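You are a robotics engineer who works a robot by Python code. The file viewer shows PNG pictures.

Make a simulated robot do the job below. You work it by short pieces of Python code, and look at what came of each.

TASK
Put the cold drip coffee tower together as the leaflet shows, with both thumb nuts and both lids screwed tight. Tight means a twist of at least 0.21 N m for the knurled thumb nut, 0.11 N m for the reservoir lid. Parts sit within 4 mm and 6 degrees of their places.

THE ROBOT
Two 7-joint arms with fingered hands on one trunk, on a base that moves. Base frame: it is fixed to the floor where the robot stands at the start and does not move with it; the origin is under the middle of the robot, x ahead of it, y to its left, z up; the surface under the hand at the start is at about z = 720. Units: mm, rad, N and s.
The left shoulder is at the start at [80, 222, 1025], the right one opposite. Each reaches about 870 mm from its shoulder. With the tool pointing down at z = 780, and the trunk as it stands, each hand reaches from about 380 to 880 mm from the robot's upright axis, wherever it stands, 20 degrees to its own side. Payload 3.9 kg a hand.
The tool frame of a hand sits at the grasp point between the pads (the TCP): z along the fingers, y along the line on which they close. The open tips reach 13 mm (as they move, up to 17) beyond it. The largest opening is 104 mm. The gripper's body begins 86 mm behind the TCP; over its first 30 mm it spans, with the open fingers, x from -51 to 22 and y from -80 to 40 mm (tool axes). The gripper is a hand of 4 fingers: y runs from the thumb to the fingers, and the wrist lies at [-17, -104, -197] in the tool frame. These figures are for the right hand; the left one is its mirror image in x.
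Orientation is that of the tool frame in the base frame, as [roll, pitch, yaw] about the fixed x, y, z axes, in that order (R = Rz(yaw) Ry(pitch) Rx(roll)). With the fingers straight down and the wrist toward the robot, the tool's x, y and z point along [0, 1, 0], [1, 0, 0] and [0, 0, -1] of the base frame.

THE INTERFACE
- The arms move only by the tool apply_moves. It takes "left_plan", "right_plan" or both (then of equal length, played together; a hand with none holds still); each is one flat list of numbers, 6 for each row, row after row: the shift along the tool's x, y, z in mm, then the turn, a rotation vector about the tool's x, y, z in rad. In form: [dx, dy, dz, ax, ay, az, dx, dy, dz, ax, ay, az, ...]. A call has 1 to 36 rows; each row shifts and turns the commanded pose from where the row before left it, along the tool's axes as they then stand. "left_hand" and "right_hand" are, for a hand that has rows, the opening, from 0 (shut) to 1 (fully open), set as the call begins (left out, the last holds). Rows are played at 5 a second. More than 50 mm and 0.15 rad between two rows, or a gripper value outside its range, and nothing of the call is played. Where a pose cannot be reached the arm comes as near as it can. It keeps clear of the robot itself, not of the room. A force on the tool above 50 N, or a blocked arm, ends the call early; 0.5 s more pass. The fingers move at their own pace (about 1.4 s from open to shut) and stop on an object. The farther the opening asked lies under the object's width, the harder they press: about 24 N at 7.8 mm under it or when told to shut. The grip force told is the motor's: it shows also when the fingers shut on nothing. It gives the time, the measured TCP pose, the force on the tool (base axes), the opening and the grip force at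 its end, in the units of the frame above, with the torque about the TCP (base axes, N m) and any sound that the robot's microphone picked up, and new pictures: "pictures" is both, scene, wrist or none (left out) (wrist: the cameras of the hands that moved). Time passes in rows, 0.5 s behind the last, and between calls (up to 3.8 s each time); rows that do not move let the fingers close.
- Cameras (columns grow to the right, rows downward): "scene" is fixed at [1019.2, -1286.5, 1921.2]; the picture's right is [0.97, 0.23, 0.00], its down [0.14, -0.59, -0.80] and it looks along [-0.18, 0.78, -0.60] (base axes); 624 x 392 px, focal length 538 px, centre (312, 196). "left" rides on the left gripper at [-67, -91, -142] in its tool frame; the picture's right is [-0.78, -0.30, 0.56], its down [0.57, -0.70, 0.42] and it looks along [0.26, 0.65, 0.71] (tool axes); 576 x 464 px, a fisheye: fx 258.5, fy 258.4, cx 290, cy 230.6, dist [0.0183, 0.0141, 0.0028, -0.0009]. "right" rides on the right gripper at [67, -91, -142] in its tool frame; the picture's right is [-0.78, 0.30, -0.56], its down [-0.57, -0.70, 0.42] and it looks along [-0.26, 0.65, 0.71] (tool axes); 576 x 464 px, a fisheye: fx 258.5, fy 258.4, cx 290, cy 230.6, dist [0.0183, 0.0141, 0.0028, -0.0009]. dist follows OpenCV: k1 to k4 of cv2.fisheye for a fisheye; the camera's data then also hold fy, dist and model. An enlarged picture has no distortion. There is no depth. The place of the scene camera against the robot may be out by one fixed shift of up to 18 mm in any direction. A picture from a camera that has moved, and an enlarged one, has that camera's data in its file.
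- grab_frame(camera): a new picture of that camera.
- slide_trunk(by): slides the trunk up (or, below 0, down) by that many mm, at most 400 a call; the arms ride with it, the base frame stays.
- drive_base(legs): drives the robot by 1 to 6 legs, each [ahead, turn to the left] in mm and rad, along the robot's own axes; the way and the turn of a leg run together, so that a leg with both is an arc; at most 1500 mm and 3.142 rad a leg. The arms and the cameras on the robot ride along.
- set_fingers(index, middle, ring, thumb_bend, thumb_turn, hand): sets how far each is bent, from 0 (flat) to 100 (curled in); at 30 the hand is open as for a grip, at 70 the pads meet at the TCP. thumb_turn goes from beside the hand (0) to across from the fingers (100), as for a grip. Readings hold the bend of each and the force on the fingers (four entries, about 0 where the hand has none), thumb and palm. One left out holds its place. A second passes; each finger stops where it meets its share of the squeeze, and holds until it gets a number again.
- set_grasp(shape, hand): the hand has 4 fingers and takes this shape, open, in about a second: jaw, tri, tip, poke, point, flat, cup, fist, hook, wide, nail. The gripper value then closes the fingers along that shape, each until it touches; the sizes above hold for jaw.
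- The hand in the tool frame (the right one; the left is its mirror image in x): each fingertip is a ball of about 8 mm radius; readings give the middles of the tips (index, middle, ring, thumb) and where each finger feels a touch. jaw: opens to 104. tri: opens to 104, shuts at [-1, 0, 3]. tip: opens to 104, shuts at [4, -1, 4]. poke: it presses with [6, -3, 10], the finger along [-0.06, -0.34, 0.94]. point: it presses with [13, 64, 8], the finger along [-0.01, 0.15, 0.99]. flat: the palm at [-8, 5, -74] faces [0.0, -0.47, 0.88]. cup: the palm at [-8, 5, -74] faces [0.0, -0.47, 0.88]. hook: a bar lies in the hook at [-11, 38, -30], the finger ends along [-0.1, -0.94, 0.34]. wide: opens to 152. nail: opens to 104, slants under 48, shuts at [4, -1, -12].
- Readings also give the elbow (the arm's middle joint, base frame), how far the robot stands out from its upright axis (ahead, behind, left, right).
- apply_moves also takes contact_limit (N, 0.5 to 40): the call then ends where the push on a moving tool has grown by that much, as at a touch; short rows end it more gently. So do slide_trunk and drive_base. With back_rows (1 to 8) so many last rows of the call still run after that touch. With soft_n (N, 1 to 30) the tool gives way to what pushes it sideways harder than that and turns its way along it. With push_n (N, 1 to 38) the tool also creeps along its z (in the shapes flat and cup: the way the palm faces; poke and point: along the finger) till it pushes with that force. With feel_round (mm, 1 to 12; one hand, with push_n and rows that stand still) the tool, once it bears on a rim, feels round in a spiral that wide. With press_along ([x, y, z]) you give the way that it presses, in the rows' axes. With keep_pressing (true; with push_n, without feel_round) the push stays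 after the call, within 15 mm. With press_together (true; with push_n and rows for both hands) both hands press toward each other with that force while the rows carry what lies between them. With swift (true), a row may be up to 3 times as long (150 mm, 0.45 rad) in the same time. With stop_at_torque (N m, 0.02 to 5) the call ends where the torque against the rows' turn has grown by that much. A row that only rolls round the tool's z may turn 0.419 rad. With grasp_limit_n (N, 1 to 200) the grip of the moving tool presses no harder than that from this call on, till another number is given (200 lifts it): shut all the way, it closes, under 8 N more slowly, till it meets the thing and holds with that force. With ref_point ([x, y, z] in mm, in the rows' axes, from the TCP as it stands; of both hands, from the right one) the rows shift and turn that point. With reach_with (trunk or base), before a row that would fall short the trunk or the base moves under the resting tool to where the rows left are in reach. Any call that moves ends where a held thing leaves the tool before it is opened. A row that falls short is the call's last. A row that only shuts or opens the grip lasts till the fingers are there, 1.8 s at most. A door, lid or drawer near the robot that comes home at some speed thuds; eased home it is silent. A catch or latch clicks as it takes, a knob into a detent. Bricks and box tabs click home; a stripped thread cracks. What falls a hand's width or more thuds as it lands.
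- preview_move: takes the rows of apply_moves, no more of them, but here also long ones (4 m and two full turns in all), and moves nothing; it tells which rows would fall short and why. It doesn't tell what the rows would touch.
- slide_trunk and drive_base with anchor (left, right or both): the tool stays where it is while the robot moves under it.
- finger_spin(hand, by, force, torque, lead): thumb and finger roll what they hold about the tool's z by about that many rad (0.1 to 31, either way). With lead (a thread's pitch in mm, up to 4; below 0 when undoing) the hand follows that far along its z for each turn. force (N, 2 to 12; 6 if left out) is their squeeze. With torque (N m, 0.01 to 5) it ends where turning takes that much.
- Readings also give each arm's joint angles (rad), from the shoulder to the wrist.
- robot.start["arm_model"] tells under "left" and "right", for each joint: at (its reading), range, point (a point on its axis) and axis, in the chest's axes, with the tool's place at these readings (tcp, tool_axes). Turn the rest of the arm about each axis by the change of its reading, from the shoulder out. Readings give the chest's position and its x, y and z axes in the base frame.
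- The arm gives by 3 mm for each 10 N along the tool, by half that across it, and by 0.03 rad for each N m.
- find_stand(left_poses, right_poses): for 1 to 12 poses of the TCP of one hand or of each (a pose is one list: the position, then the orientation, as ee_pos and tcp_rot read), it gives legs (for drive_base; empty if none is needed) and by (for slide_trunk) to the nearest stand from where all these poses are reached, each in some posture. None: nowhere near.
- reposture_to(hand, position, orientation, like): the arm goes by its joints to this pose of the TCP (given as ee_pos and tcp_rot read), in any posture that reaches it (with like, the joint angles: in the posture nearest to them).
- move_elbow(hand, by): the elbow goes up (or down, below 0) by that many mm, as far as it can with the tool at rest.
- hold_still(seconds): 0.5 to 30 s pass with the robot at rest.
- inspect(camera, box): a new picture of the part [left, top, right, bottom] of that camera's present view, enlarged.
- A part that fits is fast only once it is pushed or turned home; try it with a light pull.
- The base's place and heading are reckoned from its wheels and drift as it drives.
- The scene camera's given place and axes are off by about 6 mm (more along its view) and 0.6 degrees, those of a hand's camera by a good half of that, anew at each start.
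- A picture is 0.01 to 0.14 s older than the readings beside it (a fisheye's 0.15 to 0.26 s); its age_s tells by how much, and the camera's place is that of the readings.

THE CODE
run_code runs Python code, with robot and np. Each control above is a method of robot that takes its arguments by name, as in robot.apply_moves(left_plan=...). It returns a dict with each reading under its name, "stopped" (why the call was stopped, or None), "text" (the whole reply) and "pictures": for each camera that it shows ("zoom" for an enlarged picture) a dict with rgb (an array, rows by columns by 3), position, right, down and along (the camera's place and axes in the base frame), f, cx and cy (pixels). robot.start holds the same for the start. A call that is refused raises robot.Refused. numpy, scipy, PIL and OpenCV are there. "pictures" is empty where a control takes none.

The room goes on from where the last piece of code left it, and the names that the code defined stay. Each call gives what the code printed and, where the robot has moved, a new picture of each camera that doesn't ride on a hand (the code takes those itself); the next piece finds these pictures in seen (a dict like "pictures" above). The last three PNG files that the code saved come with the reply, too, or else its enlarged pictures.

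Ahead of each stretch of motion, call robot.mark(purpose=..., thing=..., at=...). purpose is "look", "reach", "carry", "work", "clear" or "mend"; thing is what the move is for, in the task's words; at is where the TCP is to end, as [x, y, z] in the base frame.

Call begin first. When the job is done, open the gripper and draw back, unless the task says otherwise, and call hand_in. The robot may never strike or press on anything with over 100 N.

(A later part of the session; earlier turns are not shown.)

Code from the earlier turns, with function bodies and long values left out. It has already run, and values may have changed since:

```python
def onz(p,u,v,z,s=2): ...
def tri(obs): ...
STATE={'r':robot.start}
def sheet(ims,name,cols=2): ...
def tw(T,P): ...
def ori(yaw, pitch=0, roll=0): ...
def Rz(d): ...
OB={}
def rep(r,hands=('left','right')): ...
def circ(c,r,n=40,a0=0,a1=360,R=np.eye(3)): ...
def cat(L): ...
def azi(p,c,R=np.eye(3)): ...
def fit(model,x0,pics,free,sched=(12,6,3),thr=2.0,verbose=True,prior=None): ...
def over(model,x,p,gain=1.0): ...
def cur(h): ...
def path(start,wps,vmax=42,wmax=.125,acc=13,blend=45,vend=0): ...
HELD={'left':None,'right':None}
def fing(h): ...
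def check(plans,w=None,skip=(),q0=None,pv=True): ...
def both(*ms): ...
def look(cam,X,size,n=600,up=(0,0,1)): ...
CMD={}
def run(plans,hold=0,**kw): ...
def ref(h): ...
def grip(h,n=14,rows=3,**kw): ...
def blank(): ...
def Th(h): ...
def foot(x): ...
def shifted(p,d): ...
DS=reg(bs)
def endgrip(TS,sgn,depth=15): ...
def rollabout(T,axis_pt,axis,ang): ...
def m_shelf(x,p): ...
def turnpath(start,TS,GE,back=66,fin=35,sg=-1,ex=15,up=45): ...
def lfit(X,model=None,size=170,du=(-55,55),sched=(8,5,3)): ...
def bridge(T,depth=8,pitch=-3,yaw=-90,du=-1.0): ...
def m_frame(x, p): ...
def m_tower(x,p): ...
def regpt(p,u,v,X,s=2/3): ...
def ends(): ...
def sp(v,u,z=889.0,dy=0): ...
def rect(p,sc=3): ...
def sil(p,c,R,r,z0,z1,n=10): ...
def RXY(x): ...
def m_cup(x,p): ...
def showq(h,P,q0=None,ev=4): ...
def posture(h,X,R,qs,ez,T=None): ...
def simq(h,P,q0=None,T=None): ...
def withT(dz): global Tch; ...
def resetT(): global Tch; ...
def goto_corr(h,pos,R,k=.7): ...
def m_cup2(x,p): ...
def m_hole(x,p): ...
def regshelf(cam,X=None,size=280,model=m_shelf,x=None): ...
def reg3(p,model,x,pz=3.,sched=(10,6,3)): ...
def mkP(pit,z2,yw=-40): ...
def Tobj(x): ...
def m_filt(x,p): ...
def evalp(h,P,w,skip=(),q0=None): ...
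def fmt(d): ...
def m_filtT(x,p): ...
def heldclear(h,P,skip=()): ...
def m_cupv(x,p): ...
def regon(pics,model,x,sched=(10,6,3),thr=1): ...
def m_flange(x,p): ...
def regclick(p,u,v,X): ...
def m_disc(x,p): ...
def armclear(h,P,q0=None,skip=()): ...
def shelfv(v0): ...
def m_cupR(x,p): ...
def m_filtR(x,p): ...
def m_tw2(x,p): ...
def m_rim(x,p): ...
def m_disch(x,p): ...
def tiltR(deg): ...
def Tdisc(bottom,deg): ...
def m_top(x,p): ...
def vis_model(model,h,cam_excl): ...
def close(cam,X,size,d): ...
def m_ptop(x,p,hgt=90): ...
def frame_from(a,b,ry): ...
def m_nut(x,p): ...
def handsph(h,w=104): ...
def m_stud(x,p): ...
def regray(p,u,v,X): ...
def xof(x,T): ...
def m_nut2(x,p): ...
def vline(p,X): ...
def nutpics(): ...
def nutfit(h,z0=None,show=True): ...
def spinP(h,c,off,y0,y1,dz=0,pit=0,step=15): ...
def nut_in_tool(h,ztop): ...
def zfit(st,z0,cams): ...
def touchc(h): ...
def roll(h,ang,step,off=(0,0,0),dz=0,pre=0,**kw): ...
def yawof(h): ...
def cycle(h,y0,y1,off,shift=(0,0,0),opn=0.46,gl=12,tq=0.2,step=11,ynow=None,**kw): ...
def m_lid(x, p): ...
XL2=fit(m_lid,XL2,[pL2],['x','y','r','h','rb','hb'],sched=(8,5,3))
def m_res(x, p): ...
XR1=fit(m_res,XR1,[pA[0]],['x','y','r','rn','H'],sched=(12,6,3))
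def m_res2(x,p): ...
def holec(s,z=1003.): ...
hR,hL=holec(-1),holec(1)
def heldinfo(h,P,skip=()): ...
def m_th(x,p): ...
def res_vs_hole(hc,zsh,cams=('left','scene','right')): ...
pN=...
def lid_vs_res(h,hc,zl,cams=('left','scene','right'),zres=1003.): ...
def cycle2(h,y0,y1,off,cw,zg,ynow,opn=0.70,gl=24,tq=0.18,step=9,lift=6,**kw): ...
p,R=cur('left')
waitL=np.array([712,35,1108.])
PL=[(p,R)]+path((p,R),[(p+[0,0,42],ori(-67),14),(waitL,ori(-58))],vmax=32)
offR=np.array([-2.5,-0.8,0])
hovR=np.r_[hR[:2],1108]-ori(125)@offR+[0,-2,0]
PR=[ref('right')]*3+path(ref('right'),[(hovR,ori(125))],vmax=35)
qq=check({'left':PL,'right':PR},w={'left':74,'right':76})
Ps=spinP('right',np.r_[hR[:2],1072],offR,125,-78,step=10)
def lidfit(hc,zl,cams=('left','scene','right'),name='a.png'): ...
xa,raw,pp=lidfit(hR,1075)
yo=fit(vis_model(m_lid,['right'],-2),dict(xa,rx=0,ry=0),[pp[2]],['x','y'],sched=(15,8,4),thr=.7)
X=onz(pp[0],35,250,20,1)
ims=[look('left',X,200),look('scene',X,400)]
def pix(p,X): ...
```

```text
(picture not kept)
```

```python
p,R=ref('right');g=(p+R@np.array([-1.5,0.3,0])+[0,0,-32],R)
robot.mark(purpose='reach',thing='reservoir lid (right)',at=g[0].tolist())
r=run({'right':path((p,R),[g],vmax=15,acc=6)})
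if abs(cur('right')[0][2]-1075)<2:
    r=grip('right',14,1);tc=touchc('right');print(tc)
    if tc is not None:
        offR=(float(tc[0][0]),float(tc[0][1]),0)
        robot.mark(purpose='work',thing='reservoir lid (right)',at=[700,-210,1072])
        r=roll('right',200,9,off=offR,push_n=5,stop_at_torque=0.15);fing('right');print(touchc('right'),r['right_touch'])
xa,raw,pp=lidfit(hR,1073)
```

```text
t 709.4 stopped None
  right [698.4, -209.2, 1074.8] yaw/pitch/roll 124.5 0.3 -0.1 F [0.1, -0.9, -0.3] M [0.01, 0.0, 0.02] w 78.1 gf 0.1 
    q [1.363, 0.812, -1.141, 1.227, 2.166, -1.745, -1.714] elbow [422.5, -345.3, 1291.0]
   miss [-0.39  2.96 -1.2 ] [ 0.33  0.09 -0.47]
t 710.9 stopped None
  right [698.5, -209.5, 1075.1] yaw/pitch/roll 124.5 0.3 -0.1 F [0.3, -1.5, 1.8] M [-0.04, -0.01, -0.01] w 51.4 gf 14.1 
    q [1.363, 0.812, -1.141, 1.227, 2.166, -1.745, -1.714] elbow [422.5, -345.3, 1291.0]
   miss [-0.29  2.66 -0.9 ] [ 0.33  0.09 -0.47]
   {'right_mean force': [-0.13, -0.27, 0.1], 'right_touch': [[6.5, 26.5, 5.0], [-10.1, 27.8, 3.6], None, [-0.9, -29.5, 4.7]]}
right tips [[9.7, 30.7, 3.4], [-11.1, 33.2, 4.9], [-30.1, -7.5, -55.8], [-0.3, -35.8, 2.8]] ff [3.9, 4.4, 0.0, 0.0, 8.9, 0.0] bend [51.0, 50.0, 96.0, 50.0, 100.0] tri
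(array([-3.97, -0.6 ]), np.float64(29.058088857985872))
t 716.0 stopped None
  right [705.5, -208.1, 1073.4] yaw/pitch/roll -75.2 -0.1 0.3 F [-0.6, -1.2, 4.4] M [-0.02, 0.02, 0.04] w 48.3 gf 14.7 
    q [1.25, 0.846, -1.237, 1.906, 0.946, -1.943, 2.239] elbow [407.1, -356.5, 1261.2]
right tips [[9.8, 30.7, 3.3], [-11.1, 33.2, 4.9], [-30.0, -4.5, -63.5], [0.5, -34.9, 2.6]] ff [7.0, 7.6, 0.0, 0.0, 13.5, 0.1] bend [52.0, 51.0, 100.0, 52.0, 100.0] tri
(array([-5.14, -1.08]), np.float64(29.222724948812264)) [[7.0, 25.5, 7.0], [-9.6, 27.8, 5.0], None, [-1.7, -30.1, 4.1]]
{'x': 702.57, 'y': -210.34} n [48] med 0.28
{'x': 701.43, 'y': -209.19} n [49] med 0.33
{'x': 702.65, 'y': -208.76} n [39] med 0.29
{'x': 700.26, 'y': -209.85, 'z': 1073.21, 'rx': 0.55, 'ry': 0.75} n [72, 53, 55] med 0.94
at 716 s; pictures: scene, a.png
```

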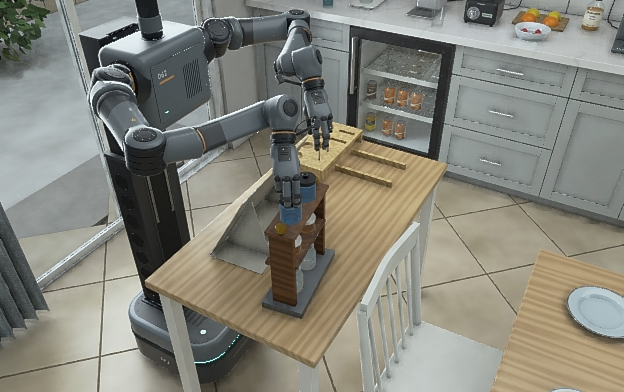

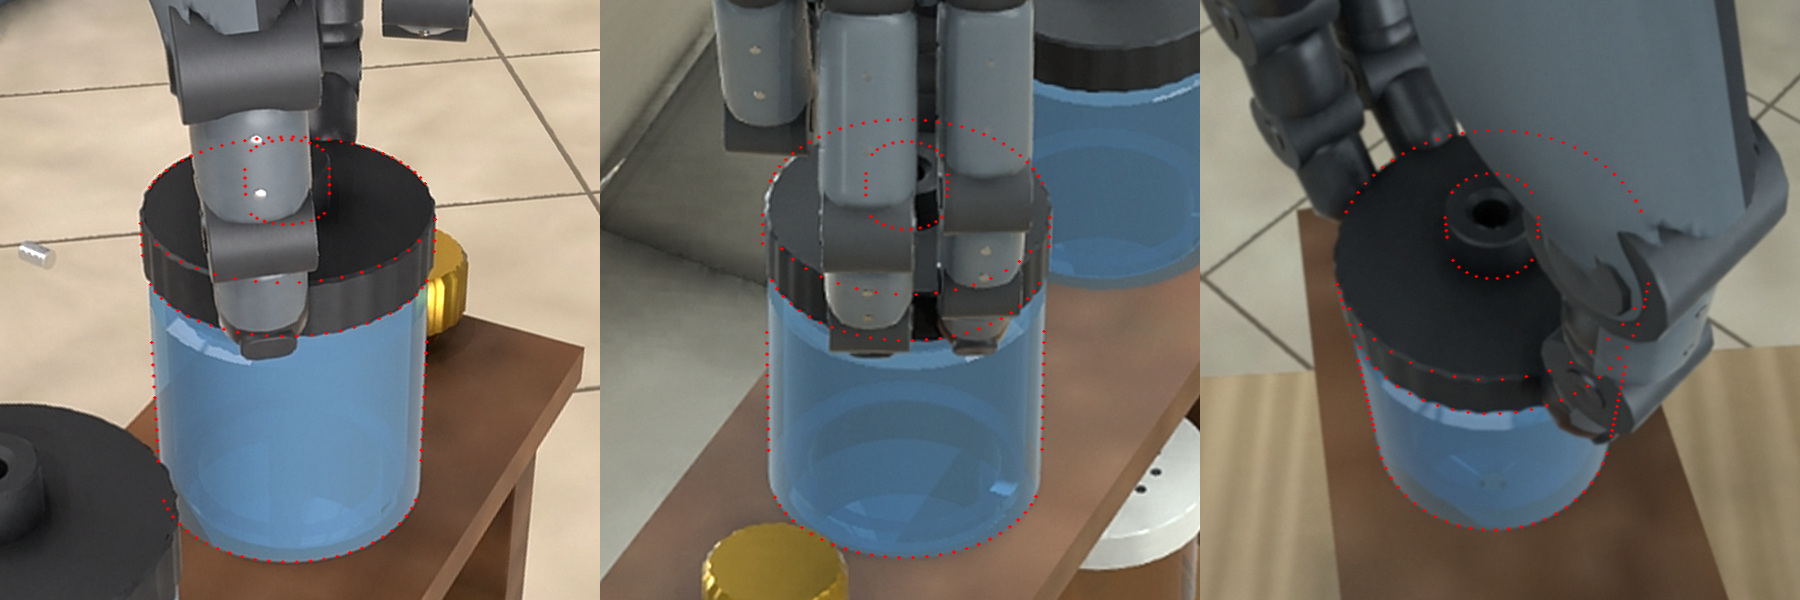

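```python
offR=(-3.8,-0.8,0)
r=cycle2('right',125,-65,offR,np.array([700.4,-210.2]),1074.5,-75.2,lift=2.5,tq=0.07,push_n=13);fing('right');print(r['right_touch'])
xa,raw,pp=lidfit(hR,1071)
```

```text
t 720.8 stopped None
  right [698.1, -208.7, 1073.9] yaw/pitch/roll 125.0 -0.0 -0.3 F [0.4, -0.7, 0.0] M [0.01, -0.03, 0.02] w 73.6 gf 0.0 
    q [1.335, 0.803, -1.101, 1.236, 2.129, -1.756, -1.707] elbow [423.5, -343.4, 1286.4]
   fix [-0.9 -2.1  0.6]
t 721.9 stopped None
  right [698.7, -210.4, 1074.0] yaw/pitch/roll 124.9 -0.2 -0.2 F [0.2, 0.1, 0.4] M [-0.03, -0.03, -0.03] w 56.0 gf 0.1 
    q [1.335, 0.806, -1.1, 1.236, 2.129, -1.758, -1.707] elbow [424.2, -344.9, 1284.2]
t 726.9 stopped None
  right [706.1, -208.5, 1067.8] yaw/pitch/roll -65.2 0.5 0.7 F [-1.4, -1.5, 14.1] M [-0.18, -0.08, 0.04] w 47.0 gf 24.4 
    q [1.159, 0.878, -1.196, 1.965, 0.81, -1.868, 2.07] elbow [394.2, -368.2, 1245.1]
   centre tool [-4.2 -1.1] world [ 701.8 -209.3 1067.7]
   sound []
right tips [[9.5, 30.5, 3.9], [-10.2, 33.3, 2.5], [-29.6, -4.3, -64.6], [0.4, -34.8, 1.9]] ff [13.1, 12.3, 0.0, 0.1, 24.4, 0.0] bend [52.0, 51.0, 100.0, 58.0, 100.0] tri
[[7.1, 26.5, 4.4], [-9.8, 28.2, 2.3], None, [-0.5, -30.7, 1.1]]
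{'x': 702.06, 'y': -211.09} n [48] med 0.37
{'x': 701.38, 'y': -207.51} n [40] med 0.47
{'x': 701.2, 'y': -208.5} n [40] med 0.42
{'x': 700.45, 'y': -211.67, 'z': 1069.82, 'rx': -0.13, 'ry': -0.58} n [63, 35, 60] med 1.14
at 727 s; pictures: scene, a.png
```

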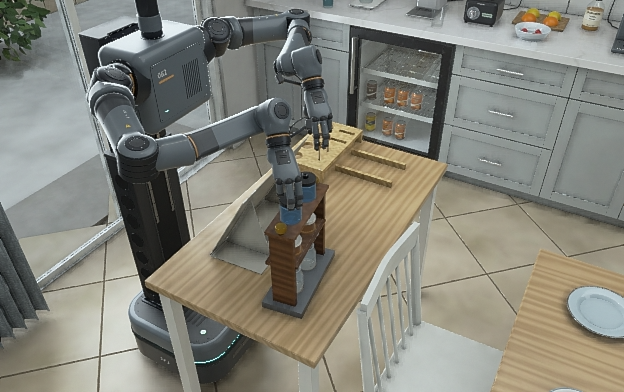

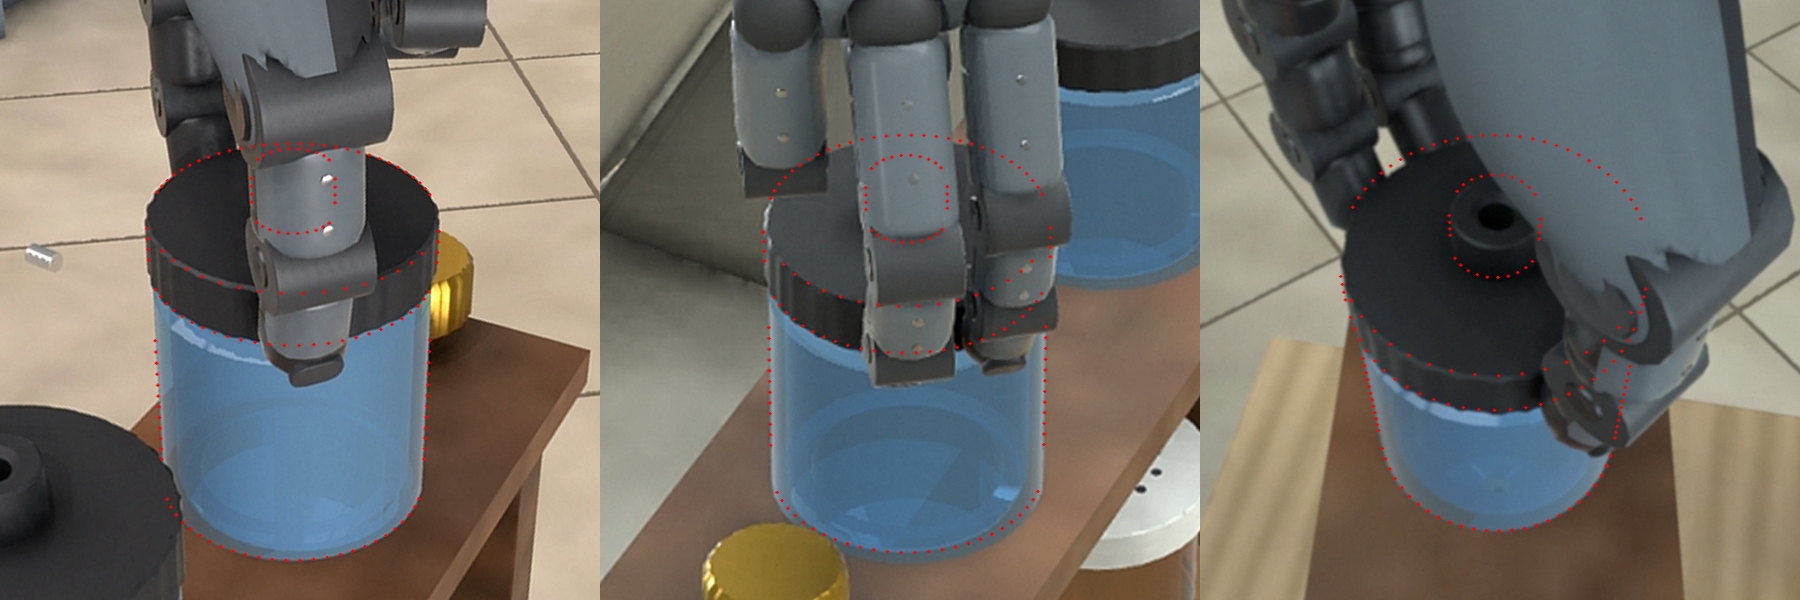

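```python
r=cycle2('right',125,-62,offR,np.array([700.4,-210.2]),1072.5,-65.2,lift=5,tq=0.18,push_n=15);fing('right');print(r['right_touch'])
xa,raw,pp=lidfit(hR,1069)
```

```text
t 731.5 stopped None
  right [697.8, -210.7, 1064.2] yaw/pitch/roll 125.3 0.2 -0.1 F [0.1, -0.9, 0.6] M [-0.01, -0.01, 0.01] w 71.9 gf 0.0 
    q [1.288, 0.78, -1.038, 1.227, 2.075, -1.787, -1.705] elbow [423.6, -341.9, 1266.4]
   fix [-0.7 -0.7  8.3]
t 732.6 stopped None
  right [696.6, -211.2, 1073.5] yaw/pitch/roll 125.0 0.1 -0.1 F [-0.5, 0.5, -0.1] M [0.0, 0.0, 0.02] w 53.7 gf 7.9 
    q [1.293, 0.789, -1.03, 1.236, 2.082, -1.794, -1.691] elbow [421.2, -339.9, 1271.8]
t 738.3 stopped stopped in row 22 (right hand): the torque grew by the amount asked; the commanded pose is now the measured one
  right [706.4, -208.8, 1070.3] yaw/pitch/roll -56.9 0.3 0.7 F [0.7, 1.1, 4.8] M [0.14, 0.05, 0.06] w 45.3 gf 23.6 
    q [1.086, 0.89, -1.115, 2.004, 0.738, -1.827, 1.904] elbow [381.8, -375.4, 1230.4]
   centre tool [-6.4 -0.4] world [ 700.8 -212.  1070.2]
   sound []
right tips [[9.7, 28.6, 4.7], [-11.5, 33.3, 2.7], [-29.8, -4.0, -64.7], [0.7, -34.1, 2.8]] ff [11.0, 12.0, 0.1, 0.1, 23.5, 0.1] bend [54.0, 51.0, 100.0, 56.0, 100.0] tri
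[[7.2, 25.2, 4.5], [-10.5, 28.3, 3.9], None, [-0.8, -28.8, 4.4]]
{'x': 699.58, 'y': -213.61} n [48] med 0.23
{'x': 700.96, 'y': -212.27} n [42] med 0.55
{'x': 700.49, 'y': -211.82} n [41] med 0.15
{'x': 700.18, 'y': -210.31, 'z': 1069.2, 'rx': 0.65, 'ry': 0.69} n [71, 48, 62] med 0.88
at 738 s; pictures: scene, a.png
```

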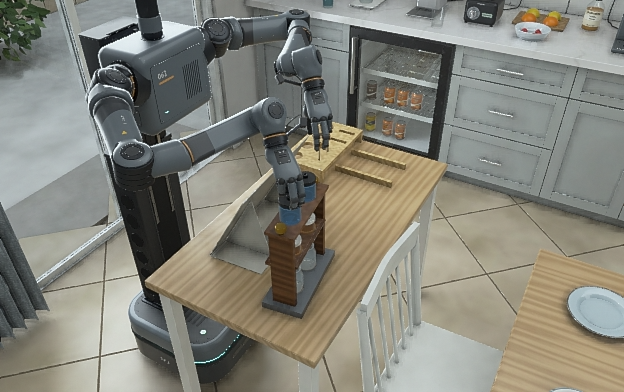

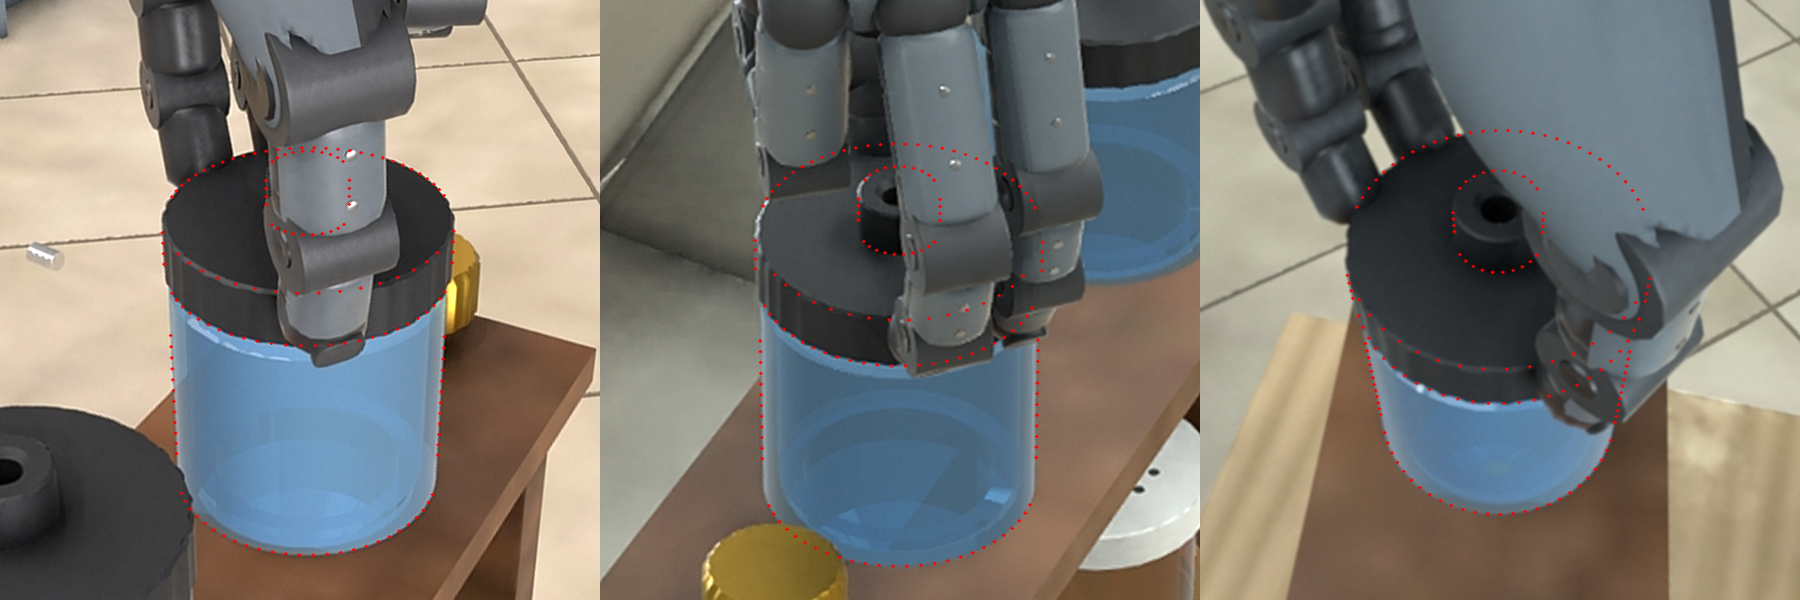

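```python
def m_ndl(x,p):
    # origin: middle of the head's underside
    R=RXY(x);c=np.array([x['x'],x['y'],x['z']]);a=azi(p,c,R)
    L=sil(p,c,R,x['r'],2,x['H']-7,8)+[circ(c,x['r']-.2,10,a-60,a+60,R=R),circ(c+R@[0,0,x['H']],x['rt'],10,a+110,a+250,R=R)]+sil(p,c,R,x['rs'],-x['Lv'],-x.get('L0',10),14)
    return cat(L)
XN=dict(x=640,y=421,z=832,rx=0,ry=0,r=8.8,H=24,rt=6.5,rs=2.7,Lv=48)
pS=[close('scene',[640,421,820],110,DS),close('scene',[661,492,820],110,DS)]
# rack holes as place marks
h1=onz(pN[0],282,438,779,1);h1s=onz(pN[2],322,490,779,1);h2s=onz(pN[3],300,500,779,1);print(h1,h1s,h2s)
n1_=fit(m_ndl,dict(XN,x=h1s[0],y=h1s[1]),[pS[0]],['x','z'],sched=(20,10,5));n1_=fit(m_ndl,n1_,[pS[0]],['x','z','r','H','rt','rs','ry'],sched=(5,3))
n2_=fit(m_ndl,dict(n1_,x=h2s[0],y=h2s[1],ry=0),[pS[1]],['x','z','ry'],sched=(20,10,5,3))
sheet([over(m_ndl,n1_,pS[0]),over(m_ndl,n2_,pS[1])],'a.png',2);blank()
OB['lidR']=(np.r_[hR[:2],1068],Rz(-8),(27,27,11))
N1=np.array([n1_['x'],n1_['y'],844.]);N2=np.array([n2_['x'],n2_['y'],844.])
p,R=cur('left');q00=np.array(STATE['r']['left_joint angles'])
PL=path((p,R),[((735,250,1060),ori(-68),120),(N1+[0,0,50],ori(-70))])
for ez in(None,1220,1180,1150):
    q0=q00 if ez is None else posture('left',p,R,q00,ez)
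    print(ez,q0.round(2),fmt(evalp('left',PL,40,q0=q0)),armclear('left',PL,q0))
    q1=simq('left',PL,q0)[0][-1]
    Pc=path((N1,ori(-70)),[(N1+[0,0,80],None,25),((740,300,1130),ori(-75),100),((745,-110,1240),ori(-70),80),(np.r_[hR[:2],1212],ori(-70))])
    print('      ',fmt(evalp('left',Pc,20,q0=q1,skip=('n1',))))
```

```text
[641.67 421.24 779.  ] [641.83 420.32 779.  ] [662.38 487.68 779.  ]
{'x': 642.44, 'z': 833.24} n [44] med 0.84
{'x': 642.57, 'z': 832.77, 'r': 8.07, 'H': 24.47, 'rt': 6.45, 'rs': 2.93, 'ry': 0.43} n [43] med 0.4
{'x': 663.17, 'z': 834.61, 'ry': 0.67} n [34] med 0.44
None [ 1.    1.3  -0.94  2.29  1.21 -1.01  0.56] J4 2.33 J6 0.52 dq 0.23 lim 0.06 cl 31 em 0.0004 q [ 0.49  1.96 -1.26  1.92  2.8  -0.55 -1.72] el [ 415.  540. 1371.] (193, 'n2')
       J4 2.15 J6 0.52 dq 0.18 lim 0.06 cl 39 em 0.0002 q [ 1.53  0.55 -1.05  1.62  1.34 -1.2   0.46] el [ 622.  229. 1318.]
1220 [ 0.79  1.15 -0.71  2.27  1.14 -1.18  0.49] J4 2.31 J6 0.5 dq 0.31 lim 0.03 cl 31 em 0.0243 q [-0.03  1.96 -0.74  1.89  2.83 -0.55 -1.73] el [ 416.  539. 1372.] (193, 'n2')
       J4 2.14 J6 0.52 dq 0.26 lim 0.03 cl 39 em 0.0583 q [ 1.46  0.5  -0.97  1.61  1.27 -1.27  0.44] el [ 621.  222. 1296.]
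1180 [ 0.66  0.99 -0.55  2.26  1.06 -1.34  0.42] J4 2.29 J6 1.1 dq 0.16 lim 0.22 cl 31 em 0.0007 q [-0.64  1.05  0.35  1.99  1.67 -1.1  -1.08] el [ 281.  550. 1174.] (193, 'n2')
       J4 2.14 J6 1.05 dq 0.25 lim 0.38 cl 39 em 0.0009 q [ 1.45  0.49 -0.95  1.61  1.25 -1.29  0.44] el [ 621.  221. 1292.]
1150 [ 0.61  0.89 -0.49  2.25  1.01 -1.42  0.38] J4 2.29 J6 1.22 dq 0.14 lim 0.23 cl 31 em 0.0006 q [-0.58  0.92  0.38  2.    1.57 -1.22 -1.07] el [ 273.  534. 1141.] (192, 'sheet')
       J4 2.14 J6 1.17 dq 0.18 lim 0.38 cl 39 em 0.0002 q [ 1.42  0.46 -0.9   1.6   1.21 -1.33  0.42] el [ 620.  216. 1280.]
at 738 s; pictures: a.png, n.png
```

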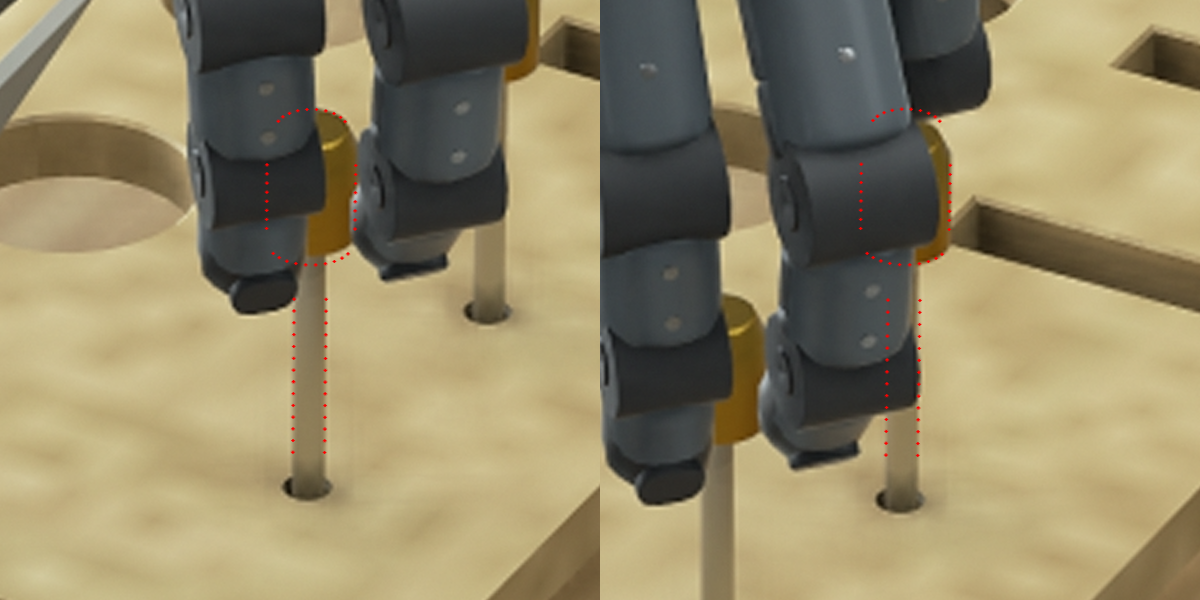

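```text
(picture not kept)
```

```python
n1_=fit(m_ndl,dict(XN,x=h1s[0],y=h1s[1],z=834),[pN[2]],['x','z'],sched=(20,10,5));n1_=fit(m_ndl,n1_,[pN[2]],['x','z','r','H','rt','rs','ry'],sched=(5,3))
n2_=fit(m_ndl,dict(n1_,x=h2s[0],y=h2s[1],ry=0),[pN[3]],['x','z','ry'],sched=(20,10,5,3))
sheet([over(m_ndl,n1_,pN[2]),over(m_ndl,n2_,pN[3])],'c.png',2);blank()
N1=np.array([n1_['x'],n1_['y']+.5,845.]);N2=np.array([n2_['x'],n2_['y']+.5,845.])
OB['n1']=(np.r_[N1[:2],818],np.eye(3),(8,8,40));OB['n2']=(np.r_[N2[:2],818],np.eye(3),(8,8,40))
p,R=cur('right');CMD.pop('right',None);obsR=np.array([612,-338,1090.])
PR=[(p,R)]+path((p,R),[(p+[0,0,42],ori(-52),14),((650,-290,1112),ori(-15),30),(obsR,ori(8))],vmax=32)
print(fmt(evalp('right',PR[4:],74)));showq('right',PR,None,3)
```

```text
{'x': 642.43, 'z': 835.03} n [58] med 0.93
{'x': 642.52, 'z': 834.89, 'r': 8.52, 'H': 23.13, 'rt': 7.29, 'rs': 2.83, 'ry': 0.18} n [57] med 0.33
{'x': 662.73, 'z': 834.7, 'ry': 0.19} n [58] med 0.53
J4 2.29 J6 0.73 dq 0.18 lim 0.22 cl 25 em 0.001 q [ 0.73  1.77 -0.84  2.25  1.4  -0.73  0.45] el [ 169. -431. 1346.]
     3 [ 706. -209. 1098.] [ 1.12  0.92 -1.08  2.03  0.78 -1.83  1.83] [ 380. -376. 1243.]
     6 [ 680. -247. 1112.] [ 1.01  1.2  -0.98  2.2   0.84 -1.55  1.5 ] [ 310. -418. 1264.]
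     9 [ 649. -291. 1110.] [ 0.85  1.5  -0.86  2.28  1.   -1.15  1.09] [ 229. -438. 1299.]
     12 [ 619. -329. 1094.] [ 0.73  1.72 -0.82  2.27  1.29 -0.8   0.61] [ 176. -434. 1338.]
     14 [ 612. -338. 1090.] [ 0.72  1.76 -0.82  2.25  1.4  -0.73  0.44] [ 169. -432. 1345.]
at 738 s; pictures: c.png, n.png
```

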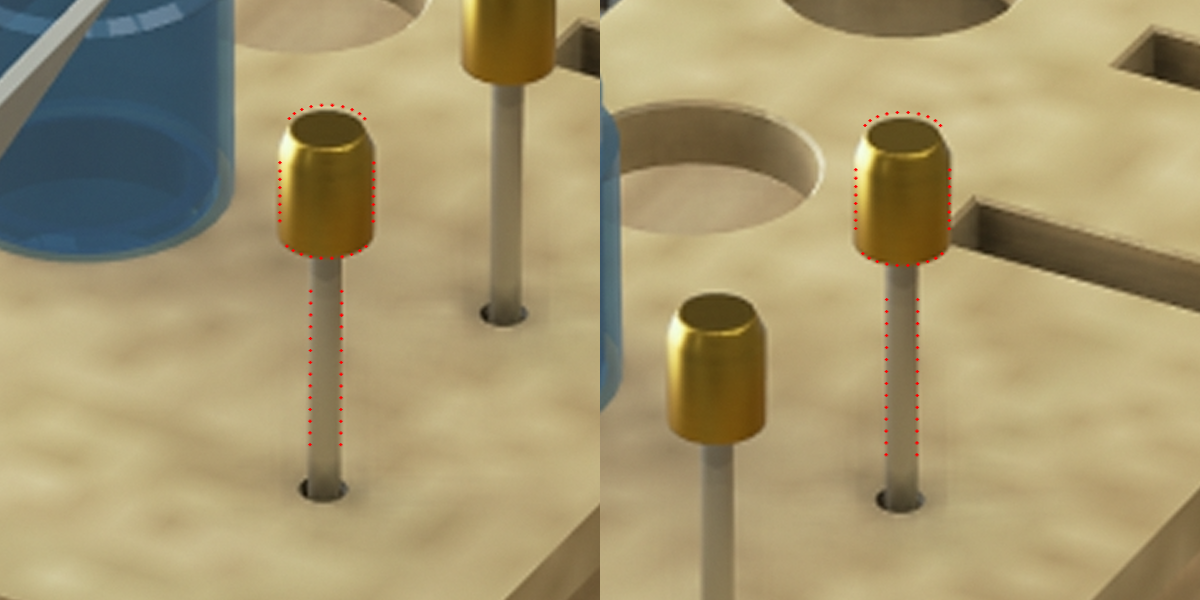

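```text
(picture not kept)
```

```python
XN.update(r=8.5,H=22.2,rt=6.5,rs=2.78)
robot.mark(purpose='reach',thing='valve needle (first)',at=(N1+[0,0,48]).tolist())
r=robot.move_elbow(hand='left',by=-115);rep(r,('left',))
YN=-70;offN=np.array([1.0,-1.0,0]);gN=N1-ori(YN)@offN+[-2,-1.2,0]
PL=path(ref('left'),[((740,250,1065),ori(-66),120),(gN+[0,0,48],ori(YN))])
e=evalp('left',PL,40);print(fmt(e))
if e['lim']>.15 and e['cl']>15:
    r=run({'left':PL,'right':PR},left_hand=0.38,right_hand=0.70)
    pa=[close('left',N1+[0,0,-15],100,np.zeros(3)),close('scene',N1+[0,0,-15],100,DS)]
    y=fit(vis_model(m_ndl,['left'],0),dict(XN,x=N1[0],y=N1[1],z=834.8),pa,['x','y'],sched=(20,10,5,3))
    yl=fit(vis_model(m_ndl,['left'],0),y,pa[:1],['x','y'],sched=(10,5,3))
    sheet([over(m_ndl,y,p) for p in pa],'a.png',2)
```

```text
t 739.5 stopped None
  left [713.9, 35.3, 1106.8] yaw/pitch/roll -58.1 0.1 0.2 F [-0.9, 0.5, -0.2] M [-0.02, -0.02, 0.01] w 70.7 gf 0.0 
    q [0.637, 0.949, -0.518, 2.257, 1.045, -1.374, 0.398] elbow [540.1, 429.4, 1161.7]
J4 2.3 J6 1.16 dq 0.15 lim 0.22 cl 29 em 0.0007 q [-0.62  0.97  0.37  2.01  1.61 -1.16 -1.07] el [ 274.  542. 1154.]
t 742.7 stopped None
  left [641.8, 419.0, 892.0] yaw/pitch/roll -70.1 0.1 0.3 F [-0.1, -0.1, -0.4] M [-0.02, 0.01, 0.01] w 37.5 gf 0.1 
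    q [-0.592, 0.935, 0.377, 2.0, 1.583, -1.199, -1.079] elbow [274.3, 536.0, 1142.3]
  right [611.1, -338.9, 1088.7] yaw/pitch/roll 7.7 0.1 -0.3 F [0.7, 0.2, 0.0] M [0.01, -0.01, -0.01] w 71.8 gf 0.1 
    q [0.695, 1.763, -0.799, 2.258, 1.381, -0.737, 0.457] elbow [168.4, -431.0, 1344.4]
   miss [ 1.88  0.66 -1.  ] [ 0.01 -0.3  -0.12]
   miss [-0.9 -0.9 -1.3] [-0.33 -0.14 -0.31]
{'x': 642.3, 'y': 420.54} n [3, 64] med 1.06
{'x': 640.1, 'y': 419.73} n [15] med 0.21
at 743 s; pictures: scene, a.png
```

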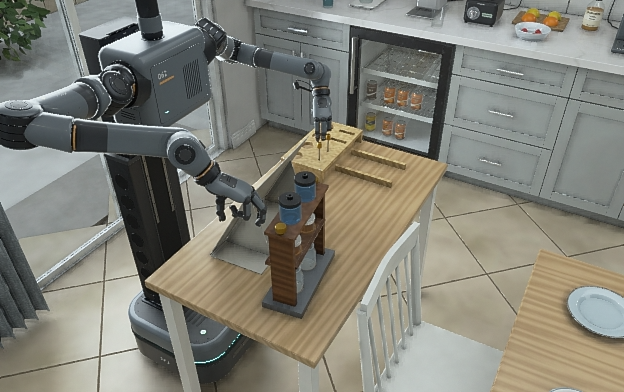

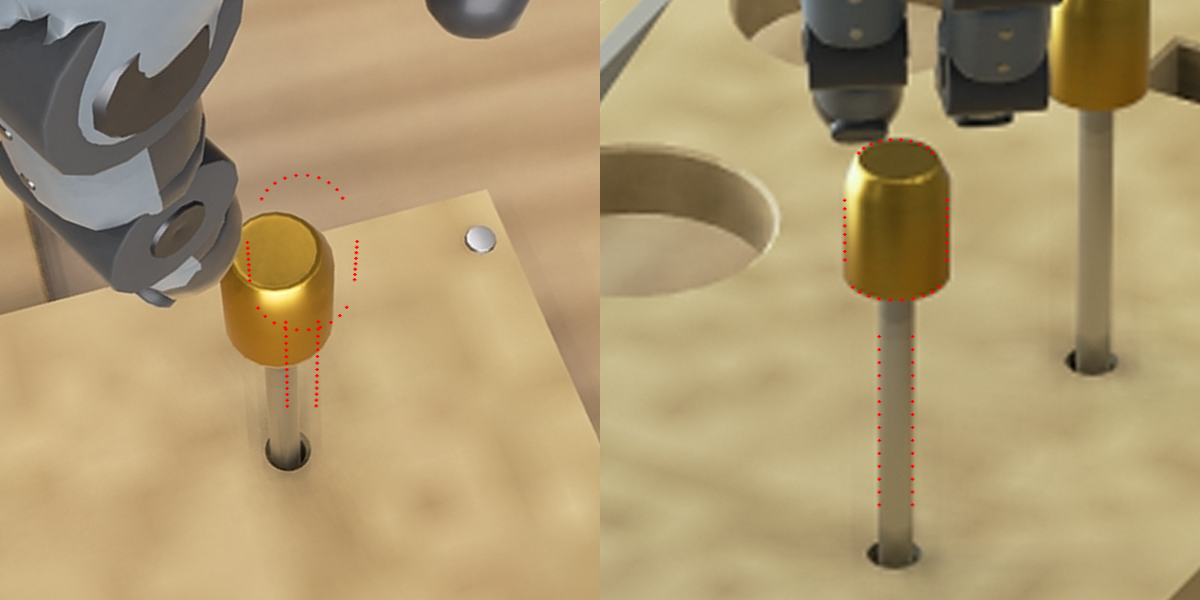

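```python
Xt,e1=tri([(pa[0],279,251,1),(pa[1],297,159,1)]);Xh,e2=tri([(pa[0],288,451,1),(pa[1],294,553,1)]);print(Xt,e1,Xh,e2,onz(pa[0],288,451,779,1),onz(pa[1],294,553,779,1))
d=(Xt-Xh)/np.linalg.norm(Xt-Xh);c0=Xt-d*22.2
y=fit(m_ndl,dict(XN,x=c0[0],y=c0[1],z=c0[2],rx=-np.degrees(d[1]),ry=np.degrees(d[0]),L0=18),pa,['x','y','z','rx','ry'],sched=(8,5,3))
hc=np.array([y['x'],y['y'],y['z']])+RXY(y)@[0,0,7];print(hc,tw(np.linalg.inv(Th('left')),hc))
sheet([over(m_ndl,y,p) for p in pa],'c.png',2);blank()
```

```text
[640.8  426.26 853.26] [0.6, 0.6] [640.81 425.   776.18] [0.3, 0.3] [639.51 425.59 779.  ] [641.95 420.96 779.  ]
{'x': 641.31, 'y': 426.24, 'z': 831.0, 'rx': -1.07, 'ry': 0.21} n [50, 64] med 0.64
[641.33 426.37 838.  ] [[ 1.8  -7.17 54.  ]]
at 743 s; pictures: c.png, n.png
```

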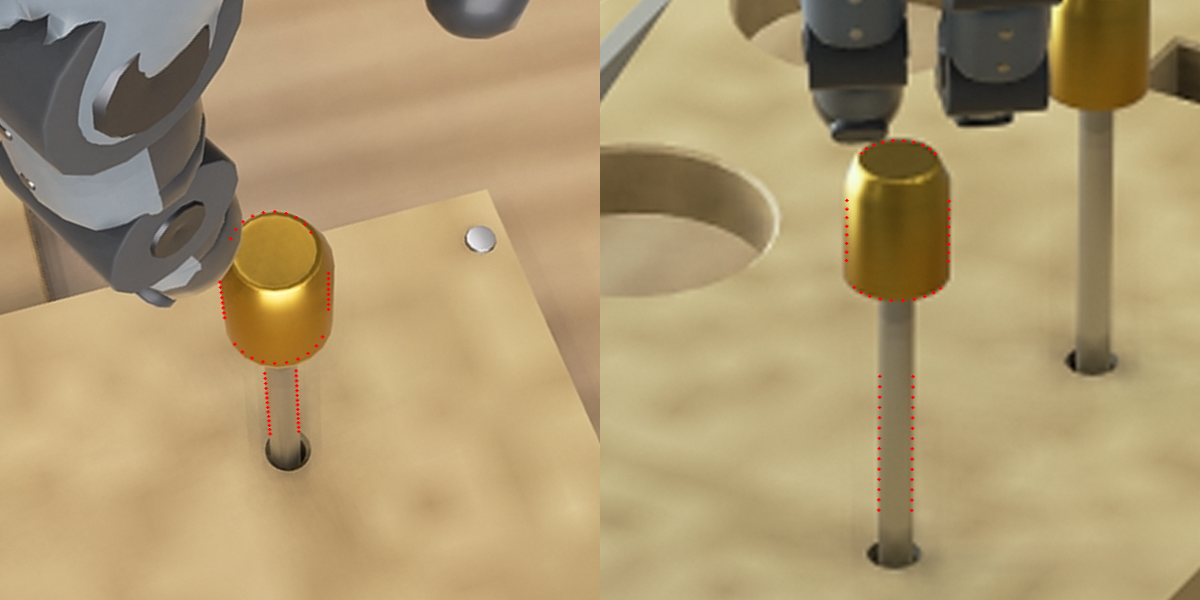

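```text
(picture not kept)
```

```python
p,R=ref('left');g=(p+R@np.array([0.2,-6.0,0])+[0,0,-47.5],R)
robot.mark(purpose='reach',thing='valve needle (first)',at=g[0].tolist())
r=run({'left':path((p,R),[(g[0]+[0,0,30],R,8),g],vmax=18,acc=7)});fing('left')
pa=[close('left',[641,424,835],80,np.zeros(3)),close('scene',[641,424,835],80,DS)]
yl=fit(vis_model(m_ndl,['left'],-2),dict(y,z=833,x=640.5,y=425,L0=22),pa[:1],['x','y'],sched=(25,12,6,3))
hc=np.array([yl['x'],yl['y'],yl['z']])+RXY(yl)@[0,0,7];print(hc,tw(np.linalg.inv(Th('left')),hc))
sheet([over(m_ndl,yl,p) for p in pa],'a.png',2)
```

```text
t 744.2 stopped None
  left [643.5, 423.4, 844.9] yaw/pitch/roll -70.2 0.0 0.3 F [0.1, -0.3, 0.5] M [-0.02, 0.01, 0.05] w 37.5 gf 0.0 
    q [-0.541, 0.897, 0.278, 1.894, 1.543, -1.152, -1.162] elbow [277.8, 525.2, 1129.3]
   miss [ 5.45 -0.64 -0.6 ] [ 0.08 -0.28 -0.18]
left tips [[-8.8, 27.2, 3.8], [11.6, 27.0, 4.3], [29.9, -7.0, -53.9], [0.4, -27.9, 3.4]] ff [0.0, 0.1, 0.1, 0.0, 0.0, 0.0] bend [55.0, 55.0, 95.0, 56.0, 100.0] tri
{'x': 639.47, 'y': 423.56} n [56] med 0.66
[639.49 423.69 840.  ] [[-3.69 -1.64  4.88]]
at 744 s; pictures: scene, a.png
```

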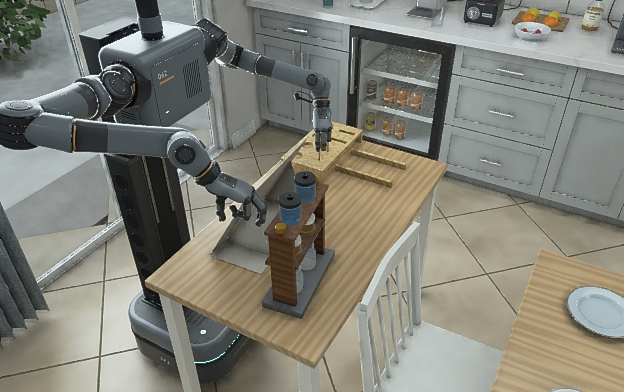

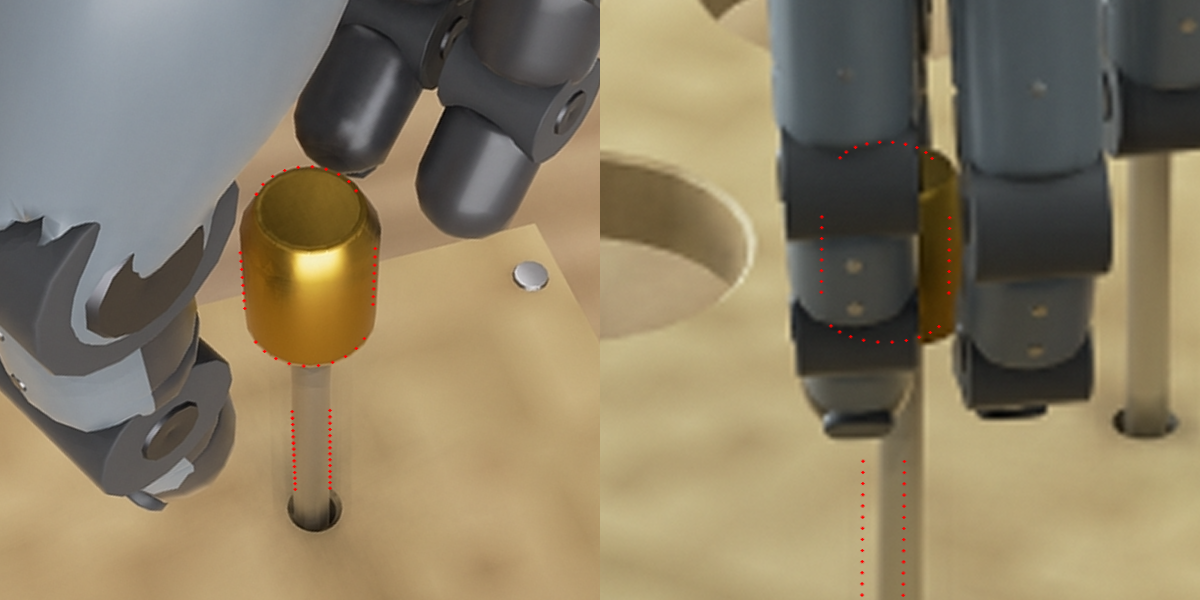

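```python
p,R=ref('left');g=(p+R@np.array([-2.0,-0.5,0]),R)
r=run({'left':[g]*7},left_hand=0.0,grasp_limit_n=12);fing('left');print(touchc('left'))
pa=[close('left',[641,424,825],100,np.zeros(3)),close('scene',[641,424,825],100,DS)]
sheet(pa,'a.png',2)
HELD['left']=[[0,0,0,10]]+[[0,0,z,4] for z in range(20,131,10)];OBn1=OB.pop('n1',None)
tipz=cur('left')[0][2]-721
hov=np.r_[hR[:2],1079.5+tipz+9]-ori(YN)@offN+[-1,-1.5,0]
p,R=ref('left')
PL=path((p,R),[(p+[0,0,95],None,25),((745,320,1135),ori(-75),100),((755,-110,1250),ori(-70),80),(hov+[0,0,15],ori(YN),10),(hov,ori(YN))],acc=10)
print(len(PL),fmt(evalp('left',PL,20)));print(heldinfo('left',PL,('rack',)));check({'left':PL},w={'left':20},skip=('rack',))
```

```text
t 746.1 stopped None
  left [640.2, 423.8, 844.3] yaw/pitch/roll -70.2 0.0 0.3 F [0.2, 0.1, -0.8] M [-0.01, 0.01, 0.0] w 8.5 gf 8.7 
    q [-0.548, 0.895, 0.281, 1.899, 1.543, -1.15, -1.164] elbow [275.0, 527.2, 1132.5]
   miss [ 4.2  -0.03 -1.2 ] [ 0.08 -0.28 -0.18]
   {'left_mean force': [0.05, -0.25, 0.2], 'left_touch': [[-4.1, 8.6, 4.5], [6.8, 8.0, 3.9], None, [0.9, -6.9, 3.3]]}
left tips [[-8.8, 12.7, 3.7], [11.2, 11.7, 3.5], [30.2, -7.8, -58.8], [-0.9, -12.7, 3.6]] ff [3.6, 4.6, 0.0, 0.0, 7.8, 0.0] bend [66.0, 66.0, 98.0, 67.0, 100.0] tri
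(array([0.99, 1.68]), np.float64(8.584565811080175))
26 J4 2.12 J6 1.16 dq 0.2 lim 0.4 cl 37 em 0.0006 q [ 1.44  0.47 -0.93  1.6   1.23 -1.31  0.44] el [ 621.  216. 1286.]
[(1, 49, 'n2'), (2, 51, 'n2'), (3, 55, 'n2'), (4, 56, 'n2'), (5, 69, 'n2'), (6, 88, 'n2'), (7, 116, 'n2'), (8, 109, 'sheet'), (9, 96, 'sheet'), (10, 85, 'sheet'), (11, 83, 'sheet'), (12, 95, 'sheet'), (13, 110, 'sheet'), (14, 126, 'sheet'), (15, 137, 'nutL'), (16, 103, 'nutL'), (17, 77, 'nutL'), (18, 64, 'lidL'), (19, 33, 'lidL'), (20, 29, 'lidL'), (21, 29, 'lidL'), (22, 29, 'lidR'), (23, 19, 'lidR'), (24, 14, 'lidR'), (25, 4, 'lidR'), (26, -1, 'lidR')]
rows 26 {('left', 'hand'): (37, 'n2', 49, 'row 1'), ('left', 'arm'): (154, 'n2', 15, 'row 1'), ('left', 'held'): (-1, 'lidR', 12, 'row 26')} between arms 100
   left end q [ 1.44  0.47 -0.93  1.6   1.23 -1.31  0.44] elbow [ 621.  216. 1286.] limit margin 0.40
   every row is in reach
at 746 s; pictures: scene, a.png
```

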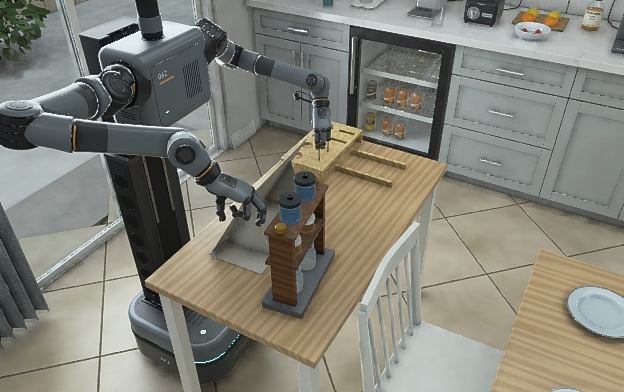

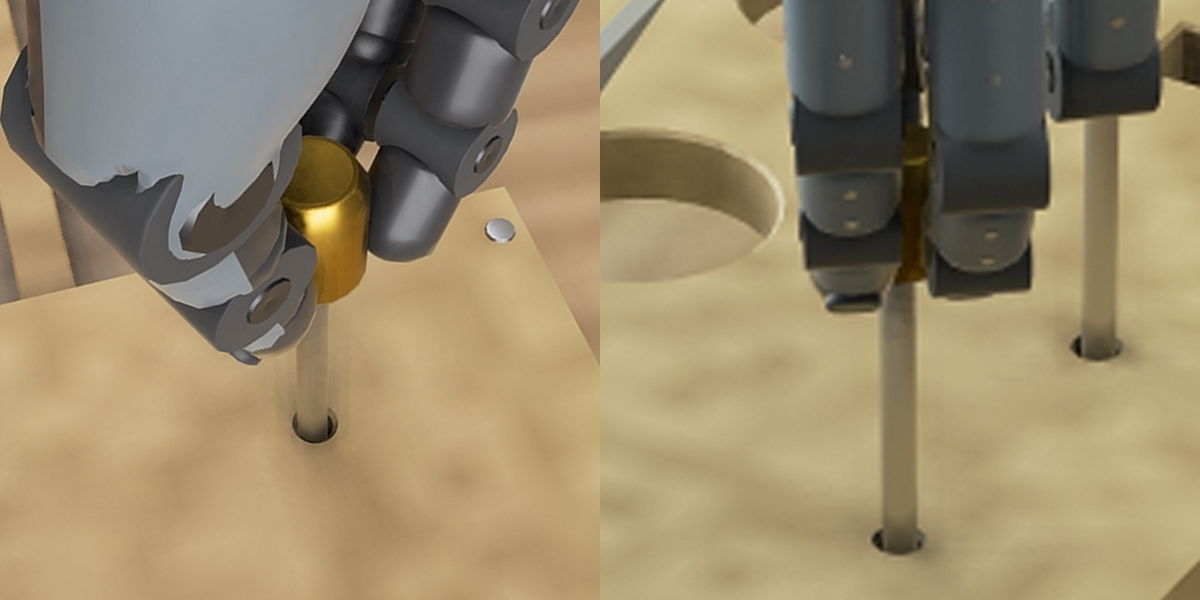

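```python
robot.mark(purpose='carry',thing='valve needle (first)',at=hov.tolist())
r=run({'left':PL});fing('left');print(touchc('left'))
cN=np.r_[hR[:2],1135.]
pw=[close('right',cN,190,np.zeros(3)),close('scene',cN,190,DS),close('left',np.r_[hR[:2],1110],120,np.zeros(3))]
pz=[close(cn,np.r_[hR[:2],1088],50,DS if cn=='scene' else np.zeros(3)) for cn in('right','scene','left')]
sheet(pw+pz,'a.png',3)
```

```text
t 751.7 stopped None
  left [699.6, -215.9, 1209.8] yaw/pitch/roll -69.8 -0.3 0.2 F [0.7, 0.2, -1.8] M [-0.03, 0.03, 0.04] w 10.4 gf 12.3 
    q [1.403, 0.436, -0.901, 1.592, 1.185, -1.335, 0.422] elbow [619.1, 210.8, 1278.3]
   miss [ 0.95 -2.63 -2.  ] [ 0.36 -0.05  0.17]
   {'left_touch': [[-4.1, 9.1, 3.1], [7.8, 9.3, 4.2], None, [0.5, -6.3, 3.5]]}
left tips [[-7.8, 13.2, 3.1], [11.2, 11.7, 3.5], [30.3, -5.0, -65.3], [-0.9, -12.7, 3.6]] ff [5.6, 6.8, 0.0, 0.0, 10.3, 0.0] bend [67.0, 67.0, 100.0, 67.0, 100.0] tri
(array([1.96, 2.52]), np.float64(8.944107645709801))
at 752 s; pictures: scene, a.png
```

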